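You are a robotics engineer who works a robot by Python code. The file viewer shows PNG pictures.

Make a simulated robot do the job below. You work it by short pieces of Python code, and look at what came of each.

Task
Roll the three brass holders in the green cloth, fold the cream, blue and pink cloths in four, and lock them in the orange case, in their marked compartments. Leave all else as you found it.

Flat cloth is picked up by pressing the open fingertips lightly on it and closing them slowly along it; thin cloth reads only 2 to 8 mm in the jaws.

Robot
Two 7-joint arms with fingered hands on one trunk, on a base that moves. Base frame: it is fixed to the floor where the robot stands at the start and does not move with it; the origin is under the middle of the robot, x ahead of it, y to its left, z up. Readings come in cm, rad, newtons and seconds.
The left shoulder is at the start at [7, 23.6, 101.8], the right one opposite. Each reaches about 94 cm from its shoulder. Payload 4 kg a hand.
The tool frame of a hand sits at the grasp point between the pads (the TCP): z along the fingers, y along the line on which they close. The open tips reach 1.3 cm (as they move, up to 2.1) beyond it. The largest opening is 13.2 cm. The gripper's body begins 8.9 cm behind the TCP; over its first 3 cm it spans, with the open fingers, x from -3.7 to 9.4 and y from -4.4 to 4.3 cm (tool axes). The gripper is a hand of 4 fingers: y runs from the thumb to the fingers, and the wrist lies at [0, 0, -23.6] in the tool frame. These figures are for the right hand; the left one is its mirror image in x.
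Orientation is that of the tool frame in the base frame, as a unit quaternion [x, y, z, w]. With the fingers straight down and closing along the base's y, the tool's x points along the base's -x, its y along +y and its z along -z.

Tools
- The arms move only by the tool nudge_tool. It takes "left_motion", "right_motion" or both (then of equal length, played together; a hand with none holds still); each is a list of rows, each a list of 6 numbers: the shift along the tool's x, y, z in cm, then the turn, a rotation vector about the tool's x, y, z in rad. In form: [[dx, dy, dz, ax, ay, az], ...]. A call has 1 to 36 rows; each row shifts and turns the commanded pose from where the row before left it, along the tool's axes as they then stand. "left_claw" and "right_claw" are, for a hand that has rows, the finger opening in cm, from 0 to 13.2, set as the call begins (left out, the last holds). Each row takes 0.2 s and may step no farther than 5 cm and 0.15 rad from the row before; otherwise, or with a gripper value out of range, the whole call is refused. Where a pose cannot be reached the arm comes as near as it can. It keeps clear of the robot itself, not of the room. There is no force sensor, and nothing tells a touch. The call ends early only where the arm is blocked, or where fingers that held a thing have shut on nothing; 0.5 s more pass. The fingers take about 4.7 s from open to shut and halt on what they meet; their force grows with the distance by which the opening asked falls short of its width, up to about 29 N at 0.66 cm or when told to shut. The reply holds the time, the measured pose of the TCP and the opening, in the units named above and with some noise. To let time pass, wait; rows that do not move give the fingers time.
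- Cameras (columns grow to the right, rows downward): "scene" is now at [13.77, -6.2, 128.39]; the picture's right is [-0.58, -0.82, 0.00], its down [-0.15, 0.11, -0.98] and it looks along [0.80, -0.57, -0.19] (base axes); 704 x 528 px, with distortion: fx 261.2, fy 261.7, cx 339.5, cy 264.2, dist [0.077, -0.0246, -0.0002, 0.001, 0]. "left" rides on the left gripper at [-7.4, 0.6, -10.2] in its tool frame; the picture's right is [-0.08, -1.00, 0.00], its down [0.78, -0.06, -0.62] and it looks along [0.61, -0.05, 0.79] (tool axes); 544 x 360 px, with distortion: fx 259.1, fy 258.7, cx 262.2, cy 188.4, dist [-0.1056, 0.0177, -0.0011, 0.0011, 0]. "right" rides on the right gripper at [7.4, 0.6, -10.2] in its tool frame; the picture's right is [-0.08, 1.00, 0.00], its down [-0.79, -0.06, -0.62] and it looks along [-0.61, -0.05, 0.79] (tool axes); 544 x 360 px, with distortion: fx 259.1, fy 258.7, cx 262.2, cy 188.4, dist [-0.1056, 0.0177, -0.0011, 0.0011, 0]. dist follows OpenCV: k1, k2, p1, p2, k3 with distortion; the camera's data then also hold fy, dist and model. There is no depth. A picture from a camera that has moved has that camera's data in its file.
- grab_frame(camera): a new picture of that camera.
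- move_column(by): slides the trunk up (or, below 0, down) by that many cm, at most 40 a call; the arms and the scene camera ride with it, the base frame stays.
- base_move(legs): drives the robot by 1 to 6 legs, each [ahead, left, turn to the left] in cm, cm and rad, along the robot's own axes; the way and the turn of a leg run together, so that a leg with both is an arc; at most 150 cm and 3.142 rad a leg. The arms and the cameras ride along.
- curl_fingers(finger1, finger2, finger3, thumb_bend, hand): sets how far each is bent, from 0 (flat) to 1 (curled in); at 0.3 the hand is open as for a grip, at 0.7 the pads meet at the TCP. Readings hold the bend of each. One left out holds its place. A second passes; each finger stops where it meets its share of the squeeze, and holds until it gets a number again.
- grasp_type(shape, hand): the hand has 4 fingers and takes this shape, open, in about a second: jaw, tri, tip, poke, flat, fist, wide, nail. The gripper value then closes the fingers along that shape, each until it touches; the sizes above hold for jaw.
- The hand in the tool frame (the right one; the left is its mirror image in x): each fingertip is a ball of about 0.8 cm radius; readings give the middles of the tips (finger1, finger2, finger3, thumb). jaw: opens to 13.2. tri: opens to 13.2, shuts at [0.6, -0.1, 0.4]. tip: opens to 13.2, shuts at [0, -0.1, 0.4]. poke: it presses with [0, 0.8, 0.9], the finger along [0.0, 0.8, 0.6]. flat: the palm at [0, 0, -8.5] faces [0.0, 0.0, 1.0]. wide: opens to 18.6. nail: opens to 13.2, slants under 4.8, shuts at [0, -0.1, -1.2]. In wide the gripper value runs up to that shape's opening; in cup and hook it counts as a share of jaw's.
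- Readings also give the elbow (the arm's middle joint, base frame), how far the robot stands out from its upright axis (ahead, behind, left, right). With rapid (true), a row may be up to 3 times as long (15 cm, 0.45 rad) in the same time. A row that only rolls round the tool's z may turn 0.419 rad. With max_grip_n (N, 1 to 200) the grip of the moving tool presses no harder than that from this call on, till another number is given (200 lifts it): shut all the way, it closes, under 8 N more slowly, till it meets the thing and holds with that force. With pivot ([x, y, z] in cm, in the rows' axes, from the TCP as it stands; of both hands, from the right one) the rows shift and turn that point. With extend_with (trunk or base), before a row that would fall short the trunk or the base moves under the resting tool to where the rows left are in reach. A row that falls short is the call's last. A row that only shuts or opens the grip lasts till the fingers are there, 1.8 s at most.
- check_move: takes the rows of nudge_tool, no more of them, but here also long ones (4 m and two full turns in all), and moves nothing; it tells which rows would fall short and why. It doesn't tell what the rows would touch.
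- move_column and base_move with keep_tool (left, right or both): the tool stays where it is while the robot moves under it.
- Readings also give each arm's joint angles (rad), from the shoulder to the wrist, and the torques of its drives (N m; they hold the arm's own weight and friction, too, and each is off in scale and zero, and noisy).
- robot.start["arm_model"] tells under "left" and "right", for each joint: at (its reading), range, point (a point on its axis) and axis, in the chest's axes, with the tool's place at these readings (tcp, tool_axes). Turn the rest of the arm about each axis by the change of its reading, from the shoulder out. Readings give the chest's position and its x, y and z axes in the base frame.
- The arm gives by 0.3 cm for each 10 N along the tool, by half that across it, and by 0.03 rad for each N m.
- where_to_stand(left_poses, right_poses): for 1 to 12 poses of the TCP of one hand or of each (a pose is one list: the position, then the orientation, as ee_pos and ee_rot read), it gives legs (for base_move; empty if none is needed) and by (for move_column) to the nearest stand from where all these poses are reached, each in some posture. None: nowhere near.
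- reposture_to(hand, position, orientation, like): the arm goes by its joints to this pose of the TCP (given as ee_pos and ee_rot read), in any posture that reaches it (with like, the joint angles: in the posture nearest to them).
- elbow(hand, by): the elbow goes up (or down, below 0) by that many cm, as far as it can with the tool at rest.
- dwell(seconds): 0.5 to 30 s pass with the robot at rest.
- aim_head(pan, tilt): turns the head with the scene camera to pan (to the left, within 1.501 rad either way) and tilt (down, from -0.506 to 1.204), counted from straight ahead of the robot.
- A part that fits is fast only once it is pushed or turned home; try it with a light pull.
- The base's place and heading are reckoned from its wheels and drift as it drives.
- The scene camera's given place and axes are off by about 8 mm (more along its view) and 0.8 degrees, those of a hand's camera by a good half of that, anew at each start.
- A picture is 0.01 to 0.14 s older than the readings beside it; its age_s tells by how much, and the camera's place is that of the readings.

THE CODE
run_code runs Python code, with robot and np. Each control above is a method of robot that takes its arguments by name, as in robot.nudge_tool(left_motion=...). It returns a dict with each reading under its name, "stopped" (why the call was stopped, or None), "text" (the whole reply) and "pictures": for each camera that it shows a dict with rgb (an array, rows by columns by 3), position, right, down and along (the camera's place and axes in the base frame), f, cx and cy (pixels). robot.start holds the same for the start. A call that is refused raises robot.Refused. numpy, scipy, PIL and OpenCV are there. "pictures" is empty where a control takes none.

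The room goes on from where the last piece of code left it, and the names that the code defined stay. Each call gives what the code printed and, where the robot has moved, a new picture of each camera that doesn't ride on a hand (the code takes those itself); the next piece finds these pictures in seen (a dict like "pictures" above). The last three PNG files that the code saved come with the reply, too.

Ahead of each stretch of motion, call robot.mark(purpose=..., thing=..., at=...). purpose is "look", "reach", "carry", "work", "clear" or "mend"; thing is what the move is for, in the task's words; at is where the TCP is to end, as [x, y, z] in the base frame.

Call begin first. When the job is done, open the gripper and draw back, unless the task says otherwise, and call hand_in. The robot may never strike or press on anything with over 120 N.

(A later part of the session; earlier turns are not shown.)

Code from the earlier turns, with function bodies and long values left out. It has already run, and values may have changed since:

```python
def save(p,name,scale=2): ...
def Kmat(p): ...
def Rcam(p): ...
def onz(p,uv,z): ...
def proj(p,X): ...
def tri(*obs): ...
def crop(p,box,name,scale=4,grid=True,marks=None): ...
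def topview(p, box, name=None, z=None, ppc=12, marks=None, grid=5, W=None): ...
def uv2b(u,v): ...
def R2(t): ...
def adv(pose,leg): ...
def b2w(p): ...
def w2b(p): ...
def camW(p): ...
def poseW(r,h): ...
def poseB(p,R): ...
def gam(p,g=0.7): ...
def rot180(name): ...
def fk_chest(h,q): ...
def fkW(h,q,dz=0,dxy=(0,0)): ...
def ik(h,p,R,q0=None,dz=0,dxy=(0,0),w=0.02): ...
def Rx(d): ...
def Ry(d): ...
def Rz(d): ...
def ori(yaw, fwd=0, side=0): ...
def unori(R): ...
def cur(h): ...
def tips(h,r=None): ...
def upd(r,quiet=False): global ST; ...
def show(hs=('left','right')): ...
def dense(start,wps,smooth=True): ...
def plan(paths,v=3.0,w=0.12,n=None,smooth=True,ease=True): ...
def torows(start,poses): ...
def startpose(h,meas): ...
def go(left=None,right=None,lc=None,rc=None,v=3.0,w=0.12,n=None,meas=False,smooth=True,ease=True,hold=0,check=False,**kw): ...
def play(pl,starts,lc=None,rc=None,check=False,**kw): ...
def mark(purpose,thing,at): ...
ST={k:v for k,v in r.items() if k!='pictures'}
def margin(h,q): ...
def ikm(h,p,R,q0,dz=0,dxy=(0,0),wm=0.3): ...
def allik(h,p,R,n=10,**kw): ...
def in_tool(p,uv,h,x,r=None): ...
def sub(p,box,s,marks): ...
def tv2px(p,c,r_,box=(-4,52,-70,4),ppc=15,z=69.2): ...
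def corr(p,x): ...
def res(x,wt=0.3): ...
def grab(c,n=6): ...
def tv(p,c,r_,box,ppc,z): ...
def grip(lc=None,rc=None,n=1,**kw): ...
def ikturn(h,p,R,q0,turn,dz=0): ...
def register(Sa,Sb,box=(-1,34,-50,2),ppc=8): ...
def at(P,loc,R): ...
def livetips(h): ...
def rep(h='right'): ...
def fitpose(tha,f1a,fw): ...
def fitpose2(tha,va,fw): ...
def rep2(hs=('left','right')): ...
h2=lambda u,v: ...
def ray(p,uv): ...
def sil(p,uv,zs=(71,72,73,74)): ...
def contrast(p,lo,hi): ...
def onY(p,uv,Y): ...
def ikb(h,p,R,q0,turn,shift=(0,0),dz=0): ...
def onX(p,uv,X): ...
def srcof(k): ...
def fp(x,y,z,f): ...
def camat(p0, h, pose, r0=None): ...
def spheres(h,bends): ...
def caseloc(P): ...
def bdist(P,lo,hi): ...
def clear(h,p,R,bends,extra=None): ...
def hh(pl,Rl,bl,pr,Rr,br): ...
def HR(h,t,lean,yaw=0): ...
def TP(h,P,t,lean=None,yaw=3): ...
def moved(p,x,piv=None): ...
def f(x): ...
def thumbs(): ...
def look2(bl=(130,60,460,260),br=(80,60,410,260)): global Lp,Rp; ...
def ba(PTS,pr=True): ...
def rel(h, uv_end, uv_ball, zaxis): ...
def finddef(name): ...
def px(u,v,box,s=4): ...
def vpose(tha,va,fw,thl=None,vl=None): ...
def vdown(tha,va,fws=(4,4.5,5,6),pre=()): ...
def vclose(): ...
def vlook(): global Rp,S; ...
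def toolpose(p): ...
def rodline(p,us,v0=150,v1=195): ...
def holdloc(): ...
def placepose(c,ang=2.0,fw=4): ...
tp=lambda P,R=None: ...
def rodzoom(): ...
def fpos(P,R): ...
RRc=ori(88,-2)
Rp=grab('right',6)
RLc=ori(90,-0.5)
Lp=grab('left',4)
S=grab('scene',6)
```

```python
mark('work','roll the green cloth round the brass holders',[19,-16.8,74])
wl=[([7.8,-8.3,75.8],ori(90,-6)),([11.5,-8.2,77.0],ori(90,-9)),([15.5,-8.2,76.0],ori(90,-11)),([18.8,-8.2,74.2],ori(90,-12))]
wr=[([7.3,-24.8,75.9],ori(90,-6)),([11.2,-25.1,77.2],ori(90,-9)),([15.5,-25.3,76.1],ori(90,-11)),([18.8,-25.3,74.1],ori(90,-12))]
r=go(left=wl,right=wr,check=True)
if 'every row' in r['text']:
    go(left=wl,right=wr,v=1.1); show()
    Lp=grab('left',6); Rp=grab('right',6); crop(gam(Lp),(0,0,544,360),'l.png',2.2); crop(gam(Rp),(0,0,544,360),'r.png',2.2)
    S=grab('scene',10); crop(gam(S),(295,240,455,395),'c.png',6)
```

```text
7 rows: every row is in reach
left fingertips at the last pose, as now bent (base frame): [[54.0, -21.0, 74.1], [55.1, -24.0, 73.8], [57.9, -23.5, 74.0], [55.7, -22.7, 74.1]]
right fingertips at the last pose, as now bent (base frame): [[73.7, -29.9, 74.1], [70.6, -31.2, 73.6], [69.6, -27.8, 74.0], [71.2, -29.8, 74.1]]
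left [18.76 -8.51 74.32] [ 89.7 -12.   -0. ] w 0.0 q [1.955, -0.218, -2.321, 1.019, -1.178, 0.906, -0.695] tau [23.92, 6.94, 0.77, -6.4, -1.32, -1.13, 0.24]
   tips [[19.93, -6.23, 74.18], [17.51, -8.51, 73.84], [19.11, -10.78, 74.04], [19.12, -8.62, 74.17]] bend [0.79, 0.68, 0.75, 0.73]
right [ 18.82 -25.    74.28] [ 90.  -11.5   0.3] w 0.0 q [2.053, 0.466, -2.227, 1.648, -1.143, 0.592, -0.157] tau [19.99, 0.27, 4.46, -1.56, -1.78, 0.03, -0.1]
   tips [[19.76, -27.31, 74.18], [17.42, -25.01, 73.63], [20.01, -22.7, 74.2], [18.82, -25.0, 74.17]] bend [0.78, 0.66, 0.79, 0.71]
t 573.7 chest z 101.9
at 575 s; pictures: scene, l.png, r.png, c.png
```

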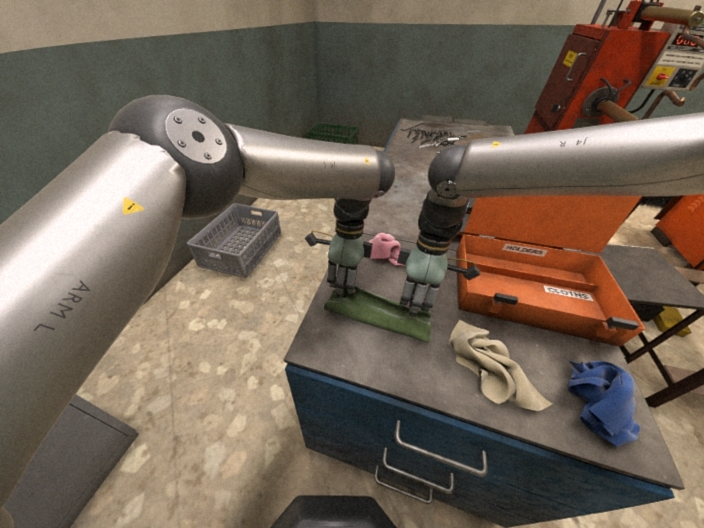

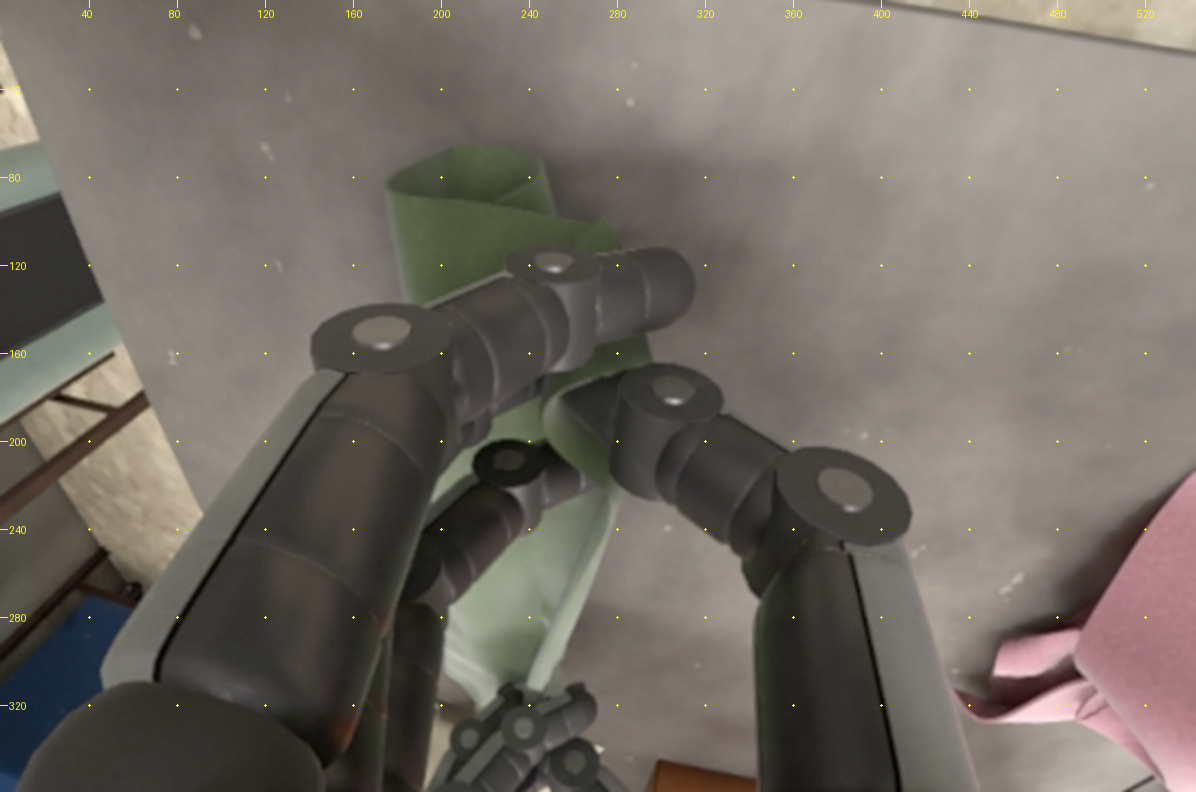

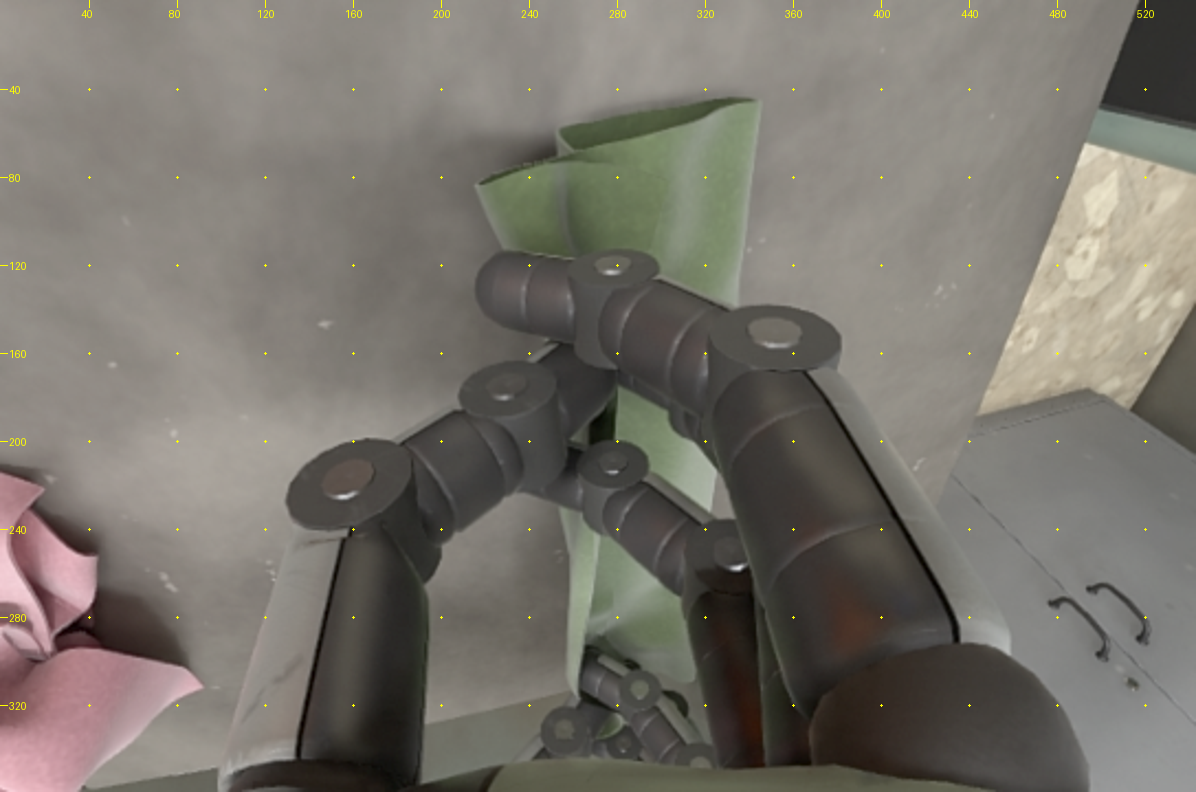

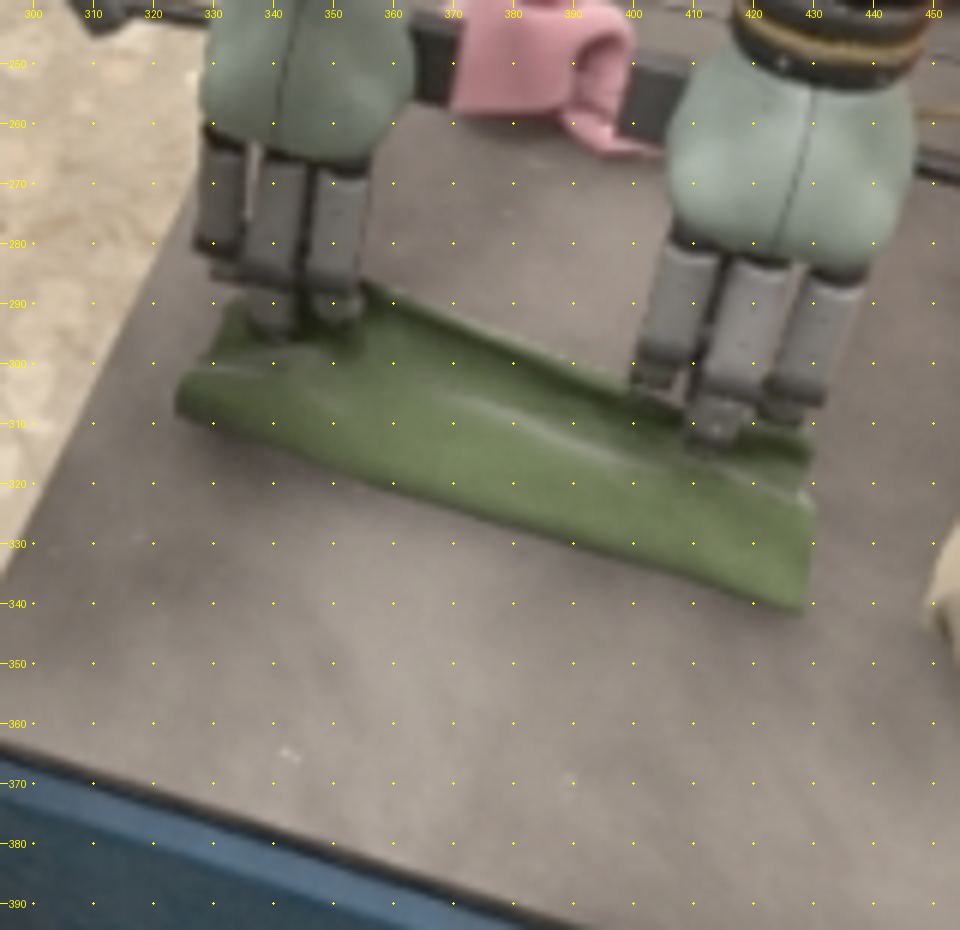

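```python
wl=[([20.6,-8.6,73.3],ori(90,-12)),([21.8,-8.7,72.0],ori(90,-12))]
wr=[([20.6,-24.8,73.2],ori(90,-12)),([21.8,-24.7,71.85],ori(90,-12))]
r=go(left=wl,right=wr,check=True)
if 'every row' in r['text']:
    go(left=wl,right=wr,v=0.8); show()
    Lp=grab('left',6); Rp=grab('right',6); crop(gam(Lp),(60,0,460,360),'l.png',2.6); crop(gam(Rp),(80,0,480,360),'r.png',2.6)
    S=grab('scene',10); crop(gam(S),(305,255,450,365),'c.png',7)
```

```text
2 rows: every row is in reach
left fingertips at the last pose, as now bent (base frame): [[55.6, -18.4, 71.9], [56.8, -21.6, 71.5], [59.5, -21.1, 71.7], [57.4, -20.1, 71.8]]
right fingertips at the last pose, as now bent (base frame): [[74.4, -26.9, 71.8], [71.3, -28.2, 71.3], [70.2, -24.9, 71.8], [71.9, -26.9, 71.8]]
left [21.75 -8.72 72.03] [ 90.  -11.9   0.1] w 0.0 q [1.861, -0.354, -2.517, 0.77, -1.117, 1.066, -0.737] tau [24.33, 3.82, 1.98, -6.23, -0.46, -0.18, 0.15]
   tips [[22.91, -6.43, 71.9], [20.5, -8.72, 71.55], [22.24, -10.96, 71.71], [22.11, -8.82, 71.88]] bend [0.79, 0.67, 0.76, 0.73]
right [ 21.74 -24.59  71.95] [ 90.  -12.    0.2] w 0.0 q [1.988, 0.405, -2.265, 1.494, -1.126, 0.62, -0.237] tau [21.11, -0.57, 6.52, -3.07, -0.36, 0.2, -0.08]
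   tips [[22.68, -26.9, 71.85], [20.34, -24.6, 71.31], [22.93, -22.29, 71.86], [21.74, -24.59, 71.84]] bend [0.78, 0.66, 0.79, 0.71]
t 577.3 chest z 101.89
at 580 s; pictures: scene, l.png, r.png, c.png
```

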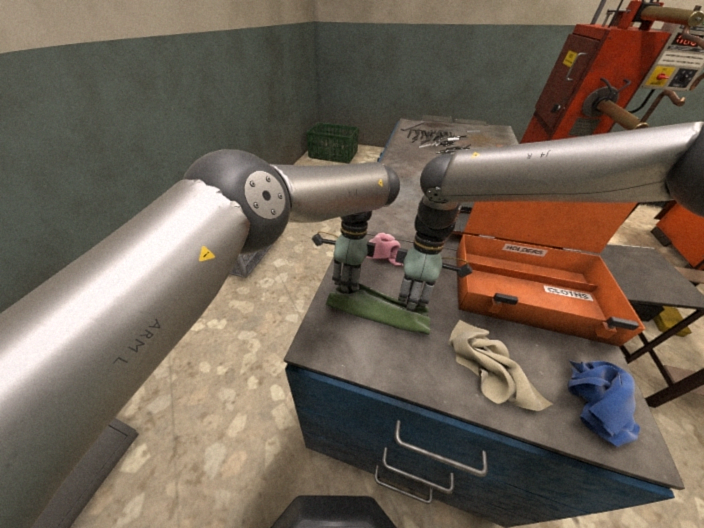

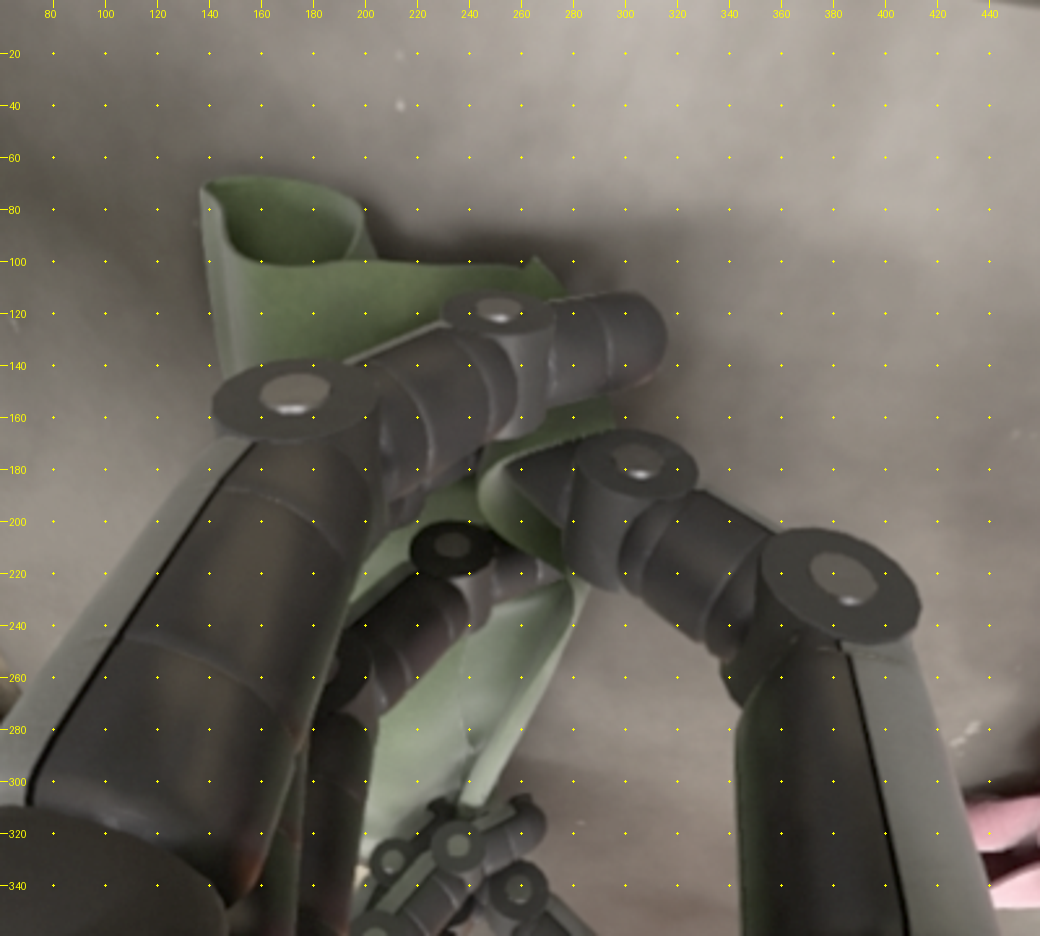

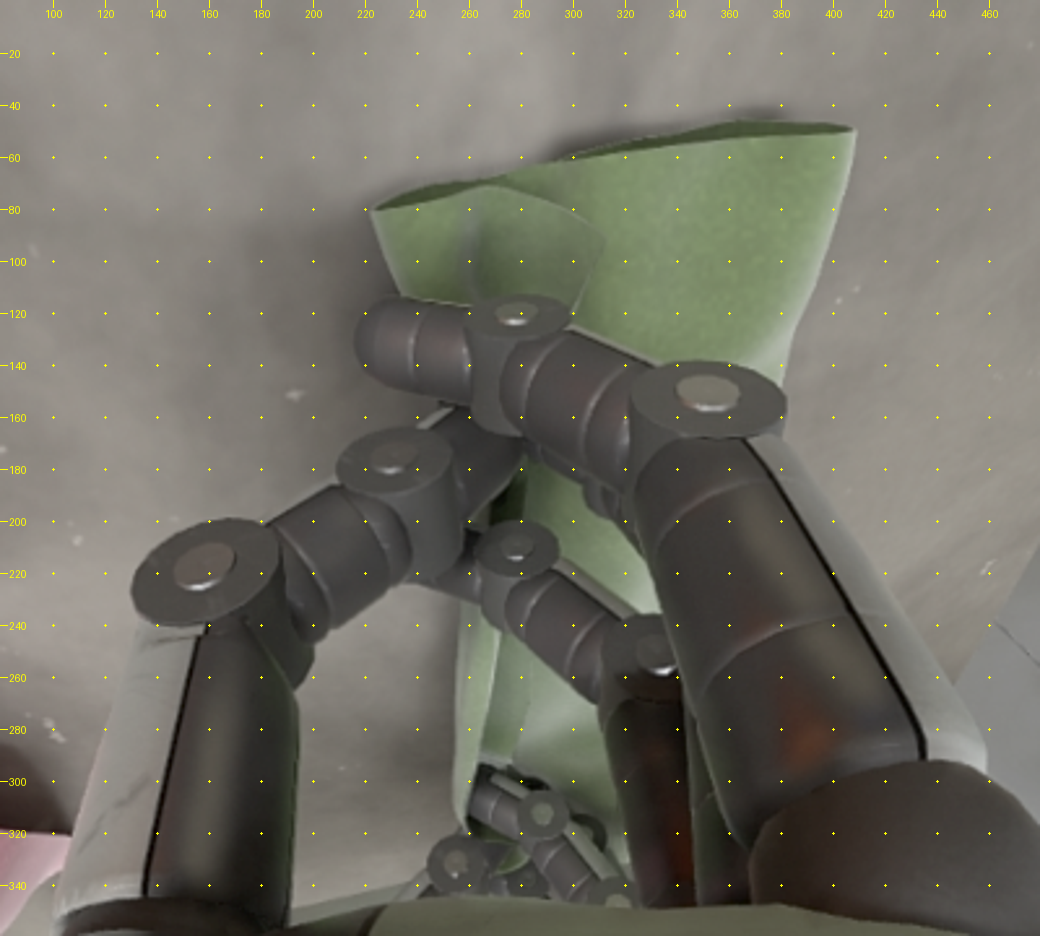

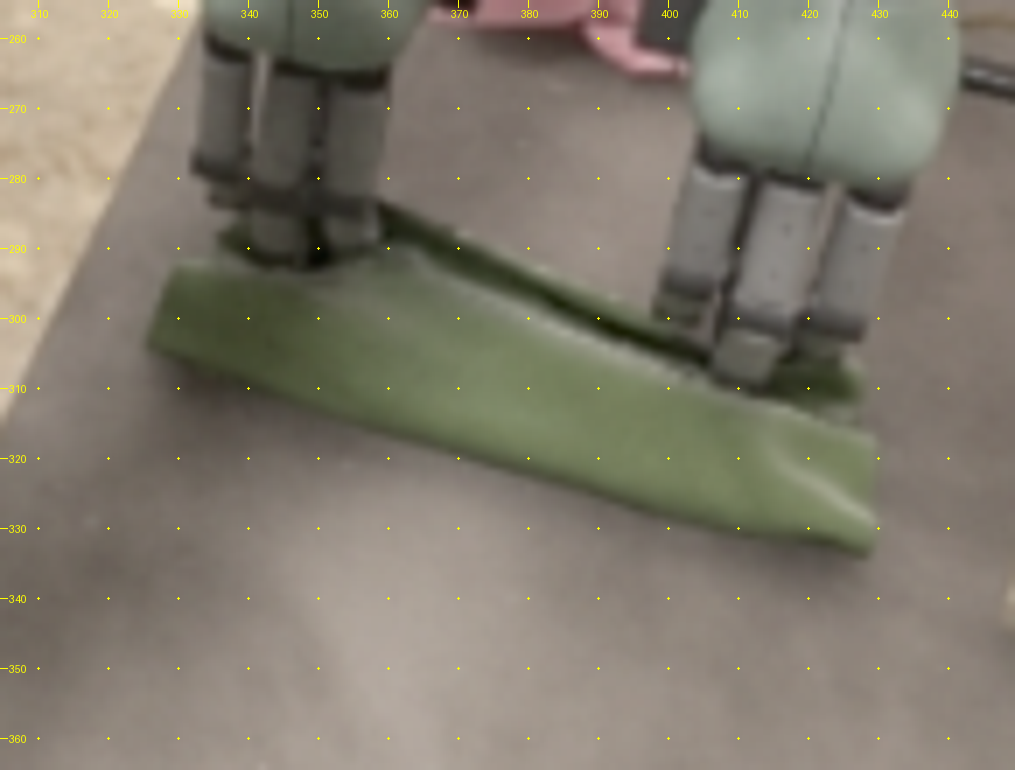

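```python
mark('work','stroke out the doubled hem of the green roll',[30.5,-16.7,71.7])
wl=[([22.9,-8.7,71.8],ori(90,-5),0.3),([24.1,-8.7,71.72],ori(90,4),0.3),([30.5,-8.7,71.72],ori(90,6),0.75),([31,-8.0,75],ori(90,7),1.2)]
wr=[([22.9,-24.7,71.6],ori(90,-5),0.3),([24.1,-24.7,71.48],ori(90,4),0.3),([30.5,-24.7,71.48],ori(90,6),0.75),([31,-25.2,74.8],ori(90,7),1.2)]
r=go(left=wl,right=wr,check=True,smooth=False,ease=False)
if 'every row' in r['text']:
    go(left=wl,right=wr,lc=3.0,rc=3.0,smooth=False,ease=False); show()
    Lp=grab('left',6); Rp=grab('right',6); crop(gam(Lp),(0,0,544,360),'l.png',2.2); crop(gam(Rp),(0,0,544,360),'r.png',2.2)
    S=grab('scene',10); crop(gam(S),(305,245,460,365),'c.png',7)
```

```text
20 rows: every row is in reach
left fingertips at the last pose, as now bent (base frame): [[58.7, -9.8, 75.2], [59.9, -12.7, 74.2], [62.6, -12.2, 74.9], [60.5, -11.4, 74.9]]
right fingertips at the last pose, as now bent (base frame): [[78.5, -18.7, 75.1], [75.6, -19.7, 73.8], [74.4, -16.6, 75.1], [76.1, -18.6, 74.8]]
left [30.95 -7.92 74.96] [89.7  6.8  0. ] w 2.94 q [1.848, -0.297, -2.339, 0.67, -1.077, 0.735, -0.766] tau [24.16, 2.02, 2.5, -5.76, 0.35, -0.01, -0.06]
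   tips [[28.68, -5.6, 74.17], [28.75, -7.85, 74.16], [28.66, -10.25, 74.21], [33.52, -7.94, 74.88]] bend [0.61, 0.61, 0.61, 0.61]
right [ 31.   -25.17  74.93] [90.1  7.   0.1] w 2.91 q [2.009, 0.436, -2.206, 1.447, -1.141, 0.325, -0.29] tau [21.51, -1.76, 7.18, -3.39, 0.05, -0.05, -0.19]
   tips [[28.71, -27.47, 74.16], [28.82, -25.2, 74.16], [28.78, -22.9, 74.23], [33.5, -25.11, 74.83]] bend [0.61, 0.61, 0.61, 0.61]
t 584.3 chest z 101.83
at 584 s; pictures: scene, l.png, r.png, c.png
```

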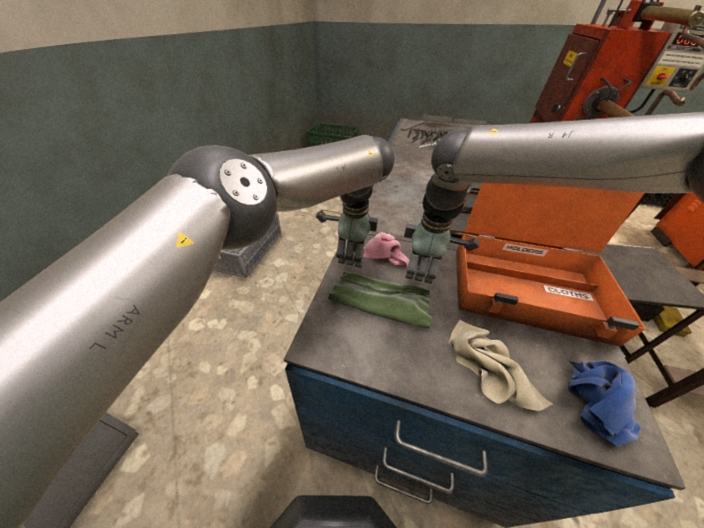

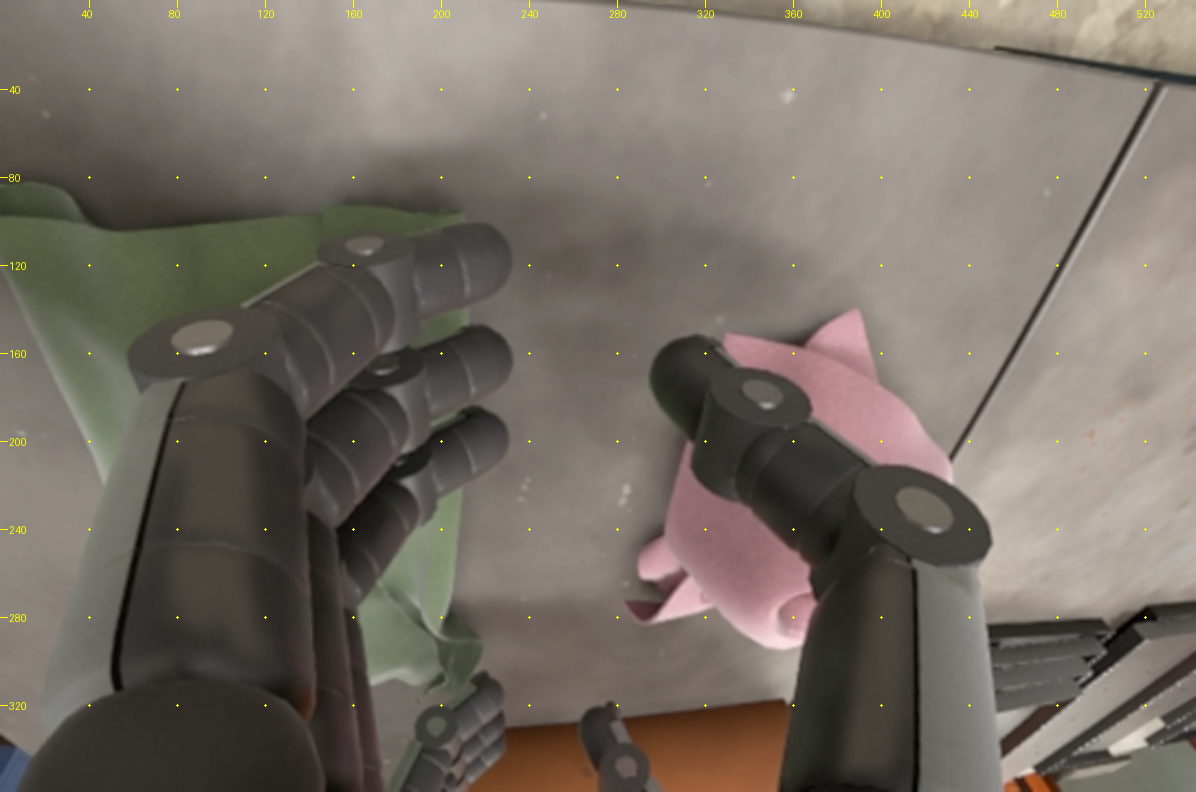

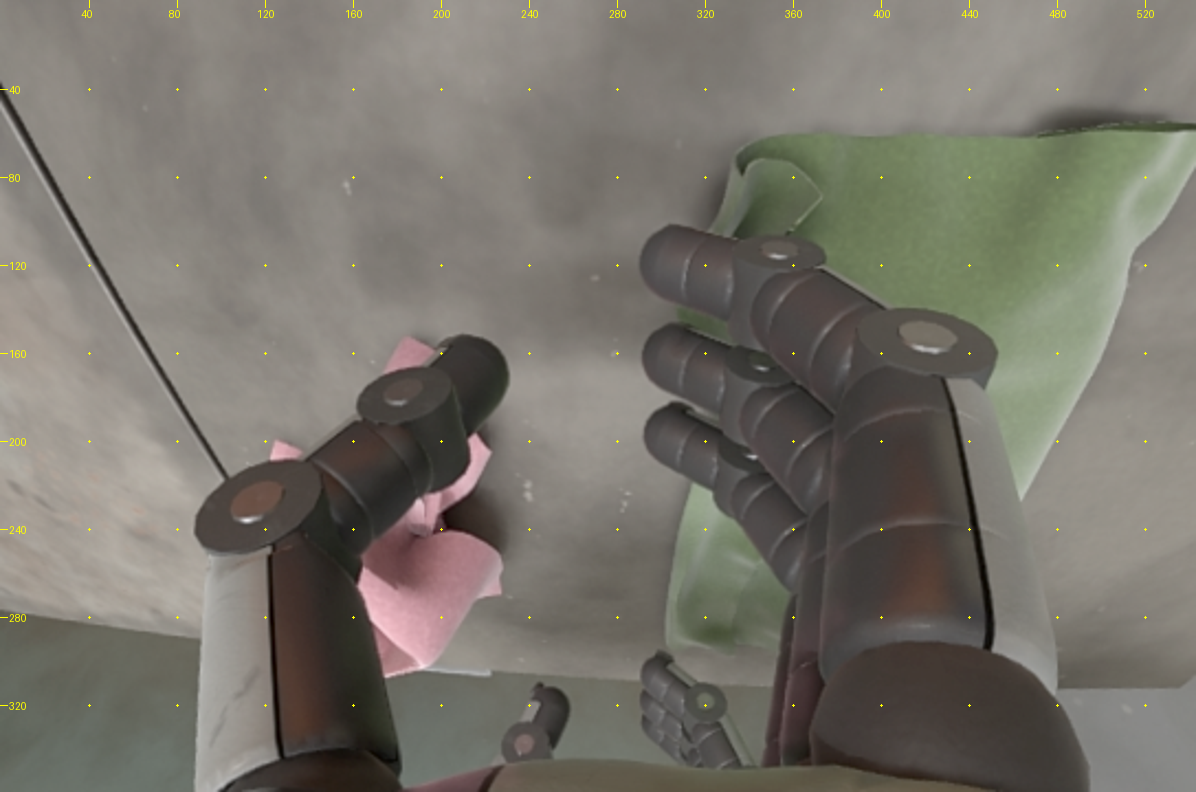

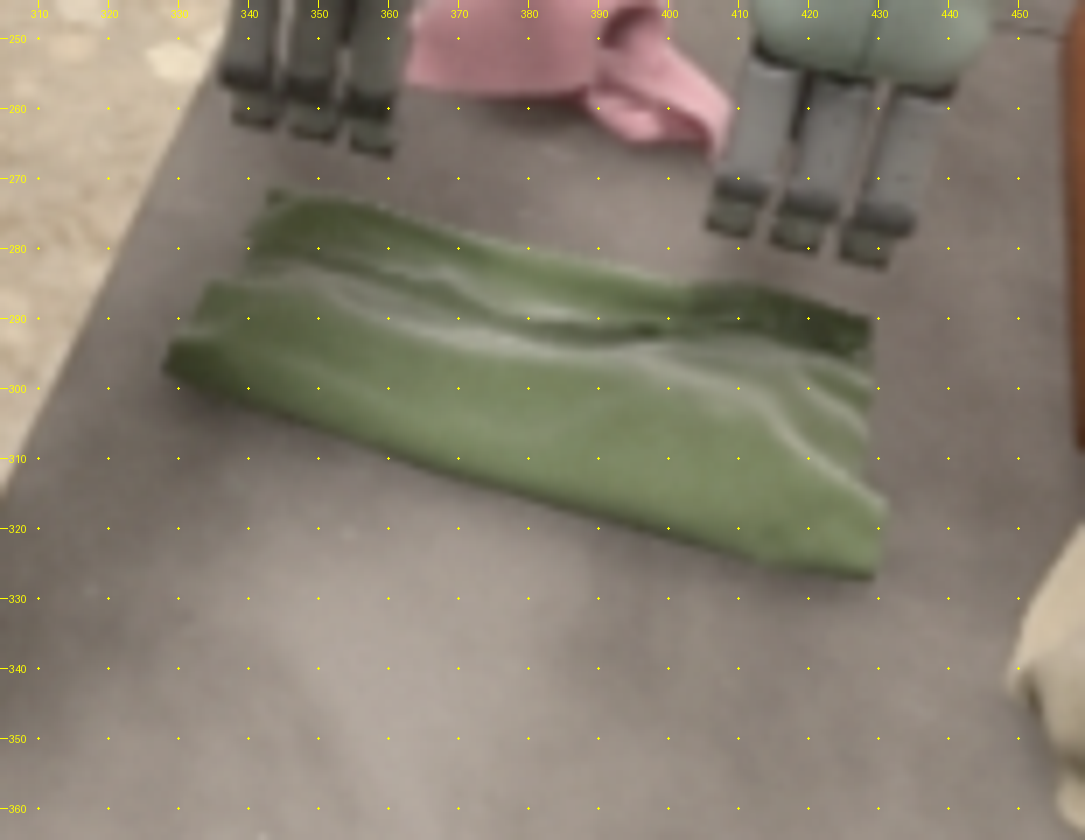

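```python
topview(gam(S,0.75),(10,34,-34,0),'a.png',ppc=34,z=70.6,grid=2)
topview(gam(Lp,0.8),(12,34,-18,0),'l.png',ppc=44,z=70.4,grid=1); topview(gam(Rp,0.8),(12,34,-33,-15),'r.png',ppc=44,z=70.4,grid=1)
```

```text
at 584 s; pictures: a.png, l.png, r.png
```

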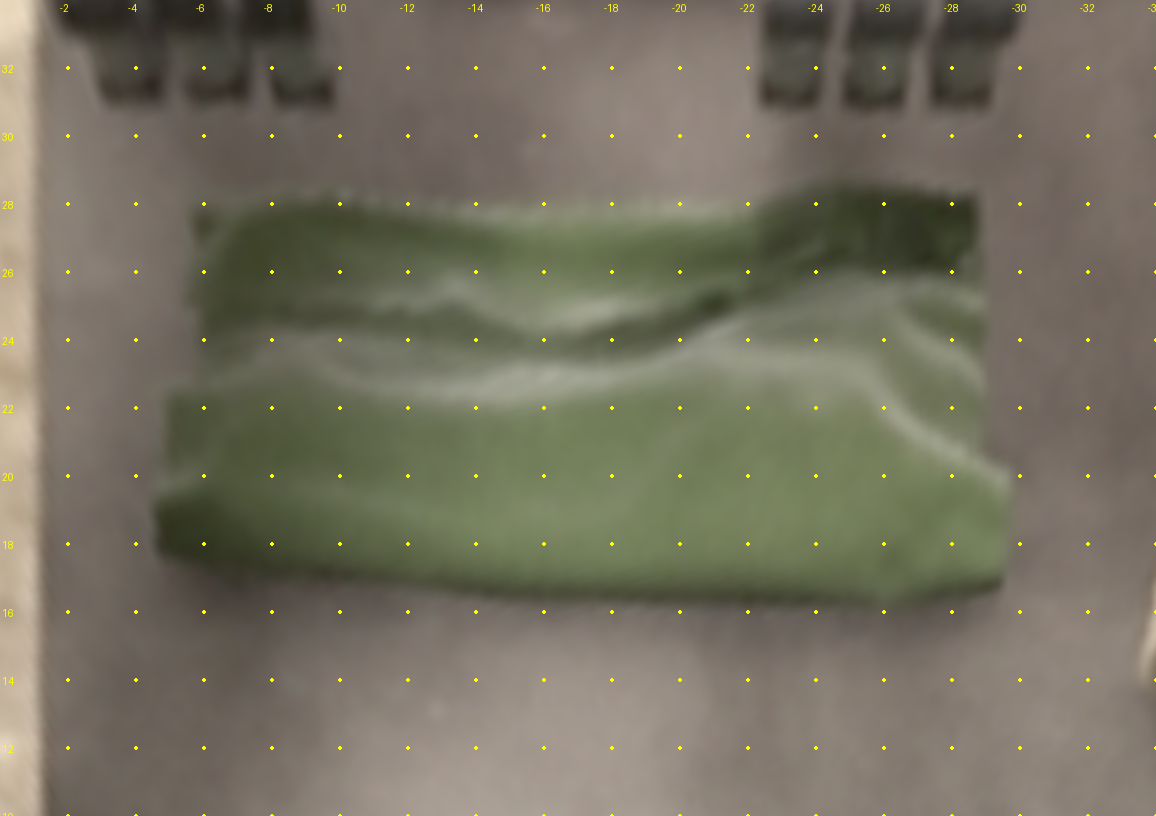

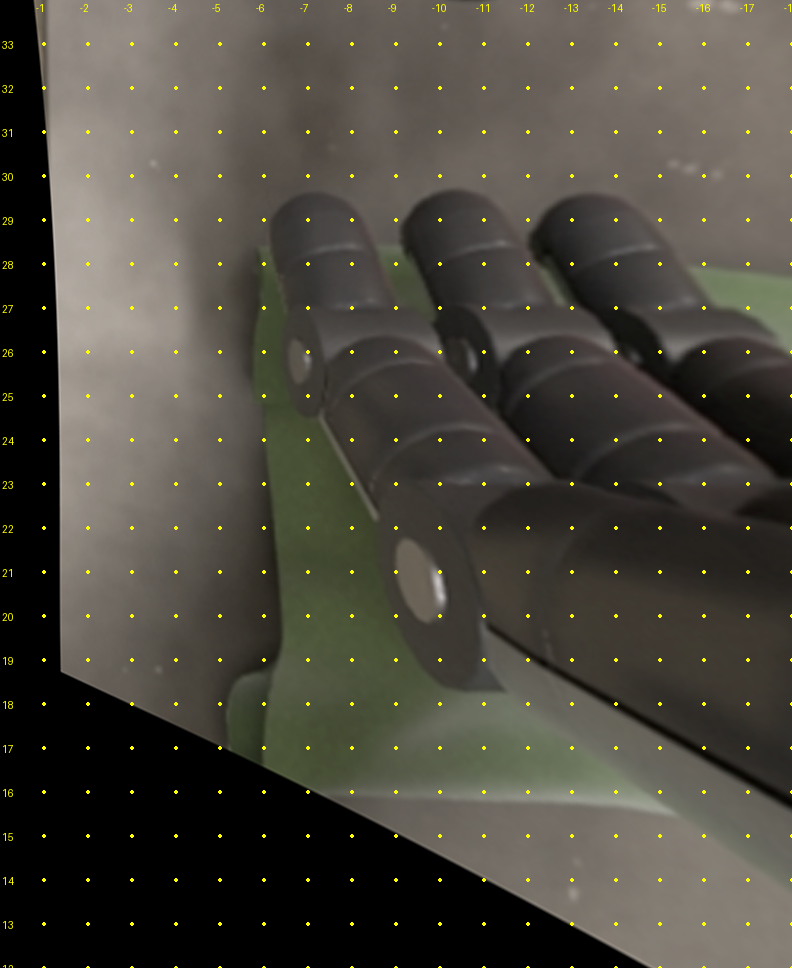

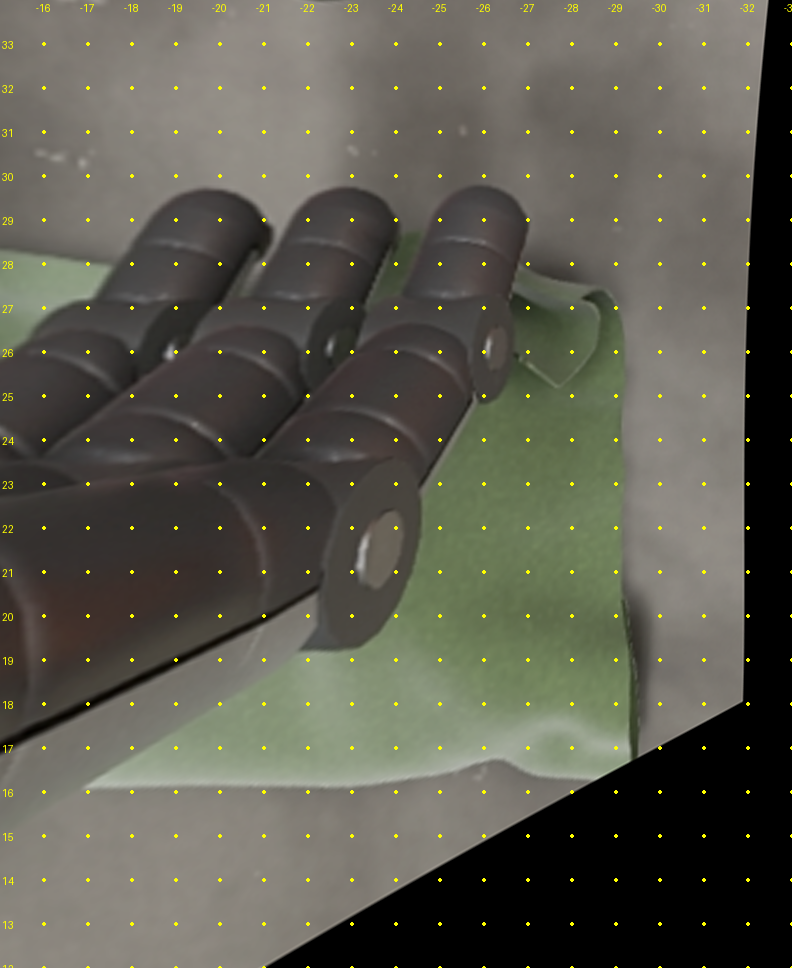

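```python
mark('reach','ends of the green roll',[19.2,-17,71.3])
upd(robot.grasp_type(shape='tri',hand='left')); upd(robot.grasp_type(shape='tri',hand='right'))
Rl=ori(89,-2.5); Rr=ori(90,-2)
wl=[([25,-7.2,77.0],ori(90,2)),([19.8,-6.9,75.8],Rl),([19.5,-6.9,73.5],Rl,0.7),([19.5,-6.9,71.5],Rl,0.55)]
wr=[([25,-26.4,77.0],ori(90,2)),([19.4,-26.9,75.6],Rr),([19.1,-26.9,73.3],Rr,0.7),([19.1,-26.9,71.2],Rr,0.55)]
r=go(left=wl,right=wr,check=True)
if 'every row' in r['text']:
    go(left=wl,right=wr,lc=5.8,rc=5.8,v=1.2); rep2()
    Lp=grab('left',6); Rp=grab('right',6); crop(gam(Lp),(60,20,480,300),'l.png',2.8); crop(gam(Rp),(60,20,480,300),'r.png',2.8)
```

```text
13 rows: every row is in reach
left fingertips at the last pose, as now bent (base frame): [[49.5, -27.6, 71.3], [51.6, -28.6, 71.2], [52.5, -31.9, 72.9], [57.9, -15.0, 70.8]]
right fingertips at the last pose, as now bent (base frame): [[72.0, -37.7, 70.9], [69.8, -36.9, 70.9], [66.7, -38.4, 72.6], [75.7, -23.5, 70.5]]
left cmd z 71.50 meas [19.45 -6.83 71.66] [89.  -2.2  0. ] w 5.79 tau [20.8, 1.95, 5.74, -2.78, -0.13, 0.31, -0.04] tips z [71.31 71.3  73.25 71.19]
right cmd z 71.20 meas [ 19.1  -26.83  71.34] [90.  -1.9  0.3] w 5.76 tau [18.01, -2.33, 7.85, -1.13, 0.07, 0.11, -0.07] tips z [70.9  70.98 72.88 70.88]
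at 592 s; pictures: scene, l.png, r.png
```

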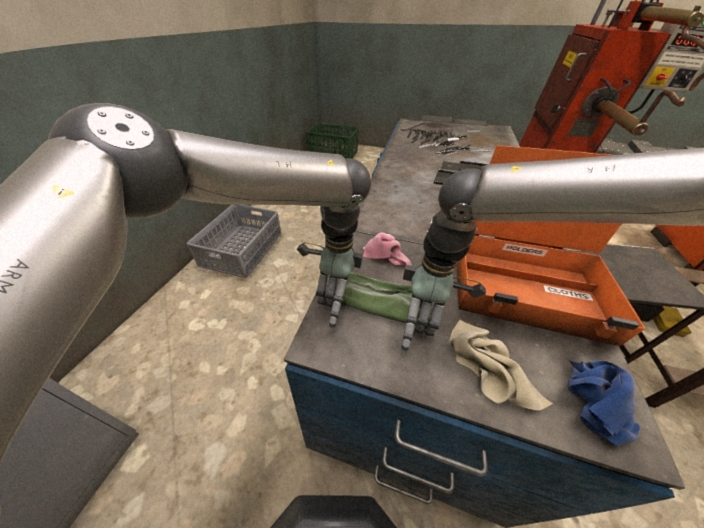

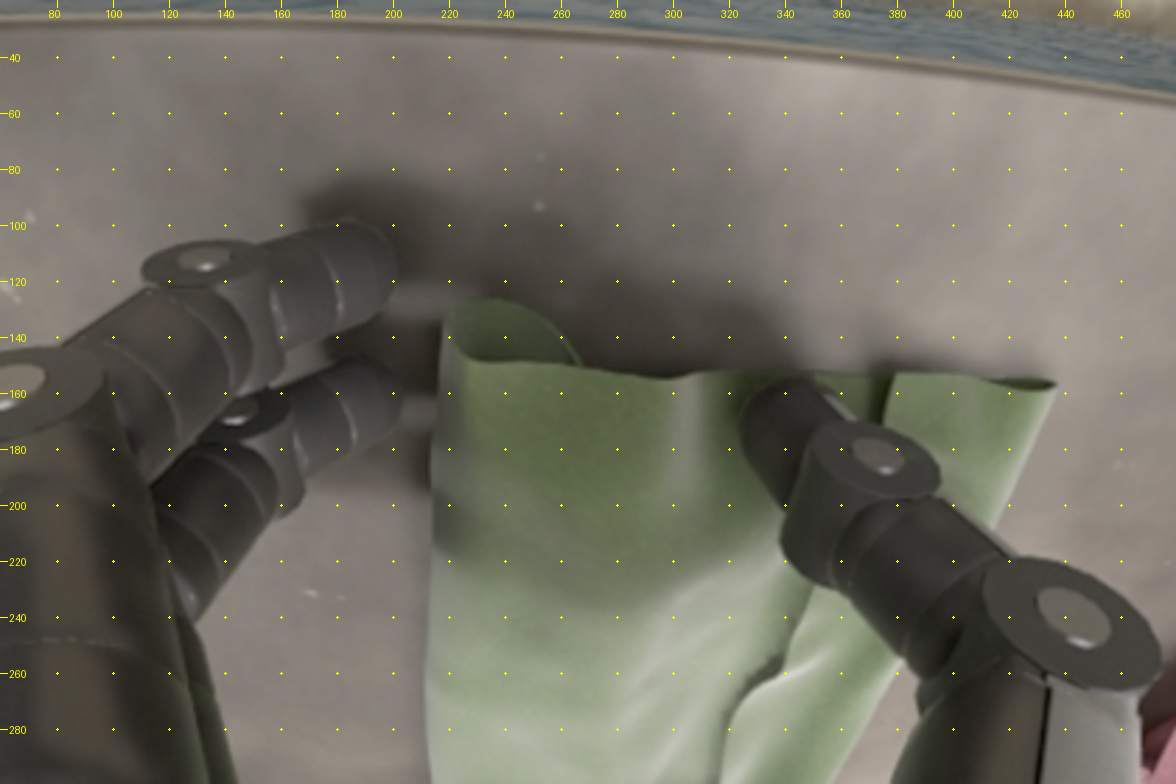

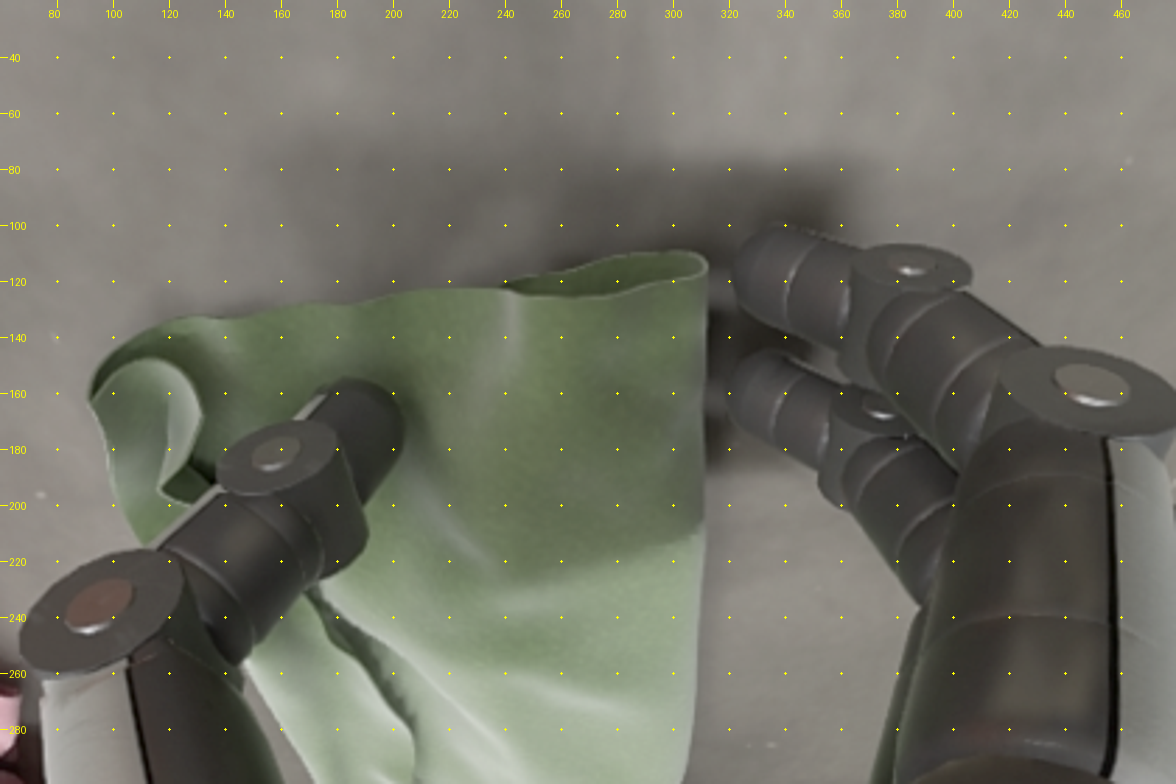

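```python
mark('work','pinch the ends of the green roll',[19.2,-17,71.3])
go(left=[([19.4,-7.45,71.48],Rl,0.14),([19.3,-7.45,71.48],Rl,0.009)],right=[([19.0,-26.7,71.15],Rr,0.14),([18.9,-26.7,71.15],Rr,0.009)],lc=0,rc=0,ease=False,smooth=False,hold=3,max_grip_n=200); show()
go(left=[([19.2,-7.7,75.0],Rl)],right=[([18.9,-26.4,74.7],Rr)],v=0.6); show()
Lp=grab('left',6); Rp=grab('right',6); crop(gam(Lp),(60,20,480,340),'l.png',2.6); crop(gam(Rp),(60,20,480,340),'r.png',2.6)
S=grab('scene',10); crop(gam(S),(305,245,460,365),'c.png',7)
```

```text
left [19.31 -7.35 71.71] [89.  -2.5 -0. ] w 0.0 q [1.89, -0.028, -2.108, 1.236, -1.176, 0.511, -0.621] tau [20.17, 1.9, 5.49, -2.49, -0.28, 0.39, 0.03]
   tips [[21.29, -5.11, 72.17], [18.22, -7.28, 71.04], [11.19, -9.52, 71.85], [19.82, -7.38, 71.46]] bend [0.82, 0.68, 0.23, 0.71]
right [ 18.9  -26.63  71.4 ] [90.  -2.1  0.4] w 0.0 q [1.988, 0.579, -2.142, 1.812, -1.162, 0.291, -0.087] tau [16.74, -1.6, 6.34, -1.06, -0.12, 0.19, -0.11]
   tips [[20.81, -28.95, 71.93], [18.05, -26.61, 70.74], [10.88, -24.29, 71.34], [19.76, -26.68, 70.87]] bend [0.82, 0.7, 0.24, 0.7]
t 595.9 chest z 101.82
left [19.13 -7.66 75.01] [89.  -2.7  0. ] w 0.0 q [1.948, -0.026, -2.082, 1.246, -1.22, 0.553, -0.628] tau [22.48, 2.81, 6.9, -4.39, -0.1, 0.11, 0.03]
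   tips [[21.11, -5.34, 75.48], [17.97, -7.65, 74.28], [11.33, -9.85, 75.01], [19.22, -7.65, 74.96]] bend [0.83, 0.66, 0.26, 0.74]
right [ 18.89 -26.36  74.73] [90.  -1.9  0.3] w 0.0 q [2.061, 0.574, -2.133, 1.82, -1.196, 0.356, -0.079] tau [19.78, -2.05, 8.62, -2.47, -0.1, 0.05, -0.14]
   tips [[20.8, -28.68, 75.26], [17.62, -26.33, 73.7], [11.16, -24.06, 74.64], [18.98, -26.33, 74.88]] bend [0.82, 0.66, 0.27, 0.76]
t 598.3 chest z 101.77
at 601 s; pictures: scene, l.png, r.png, c.png
```

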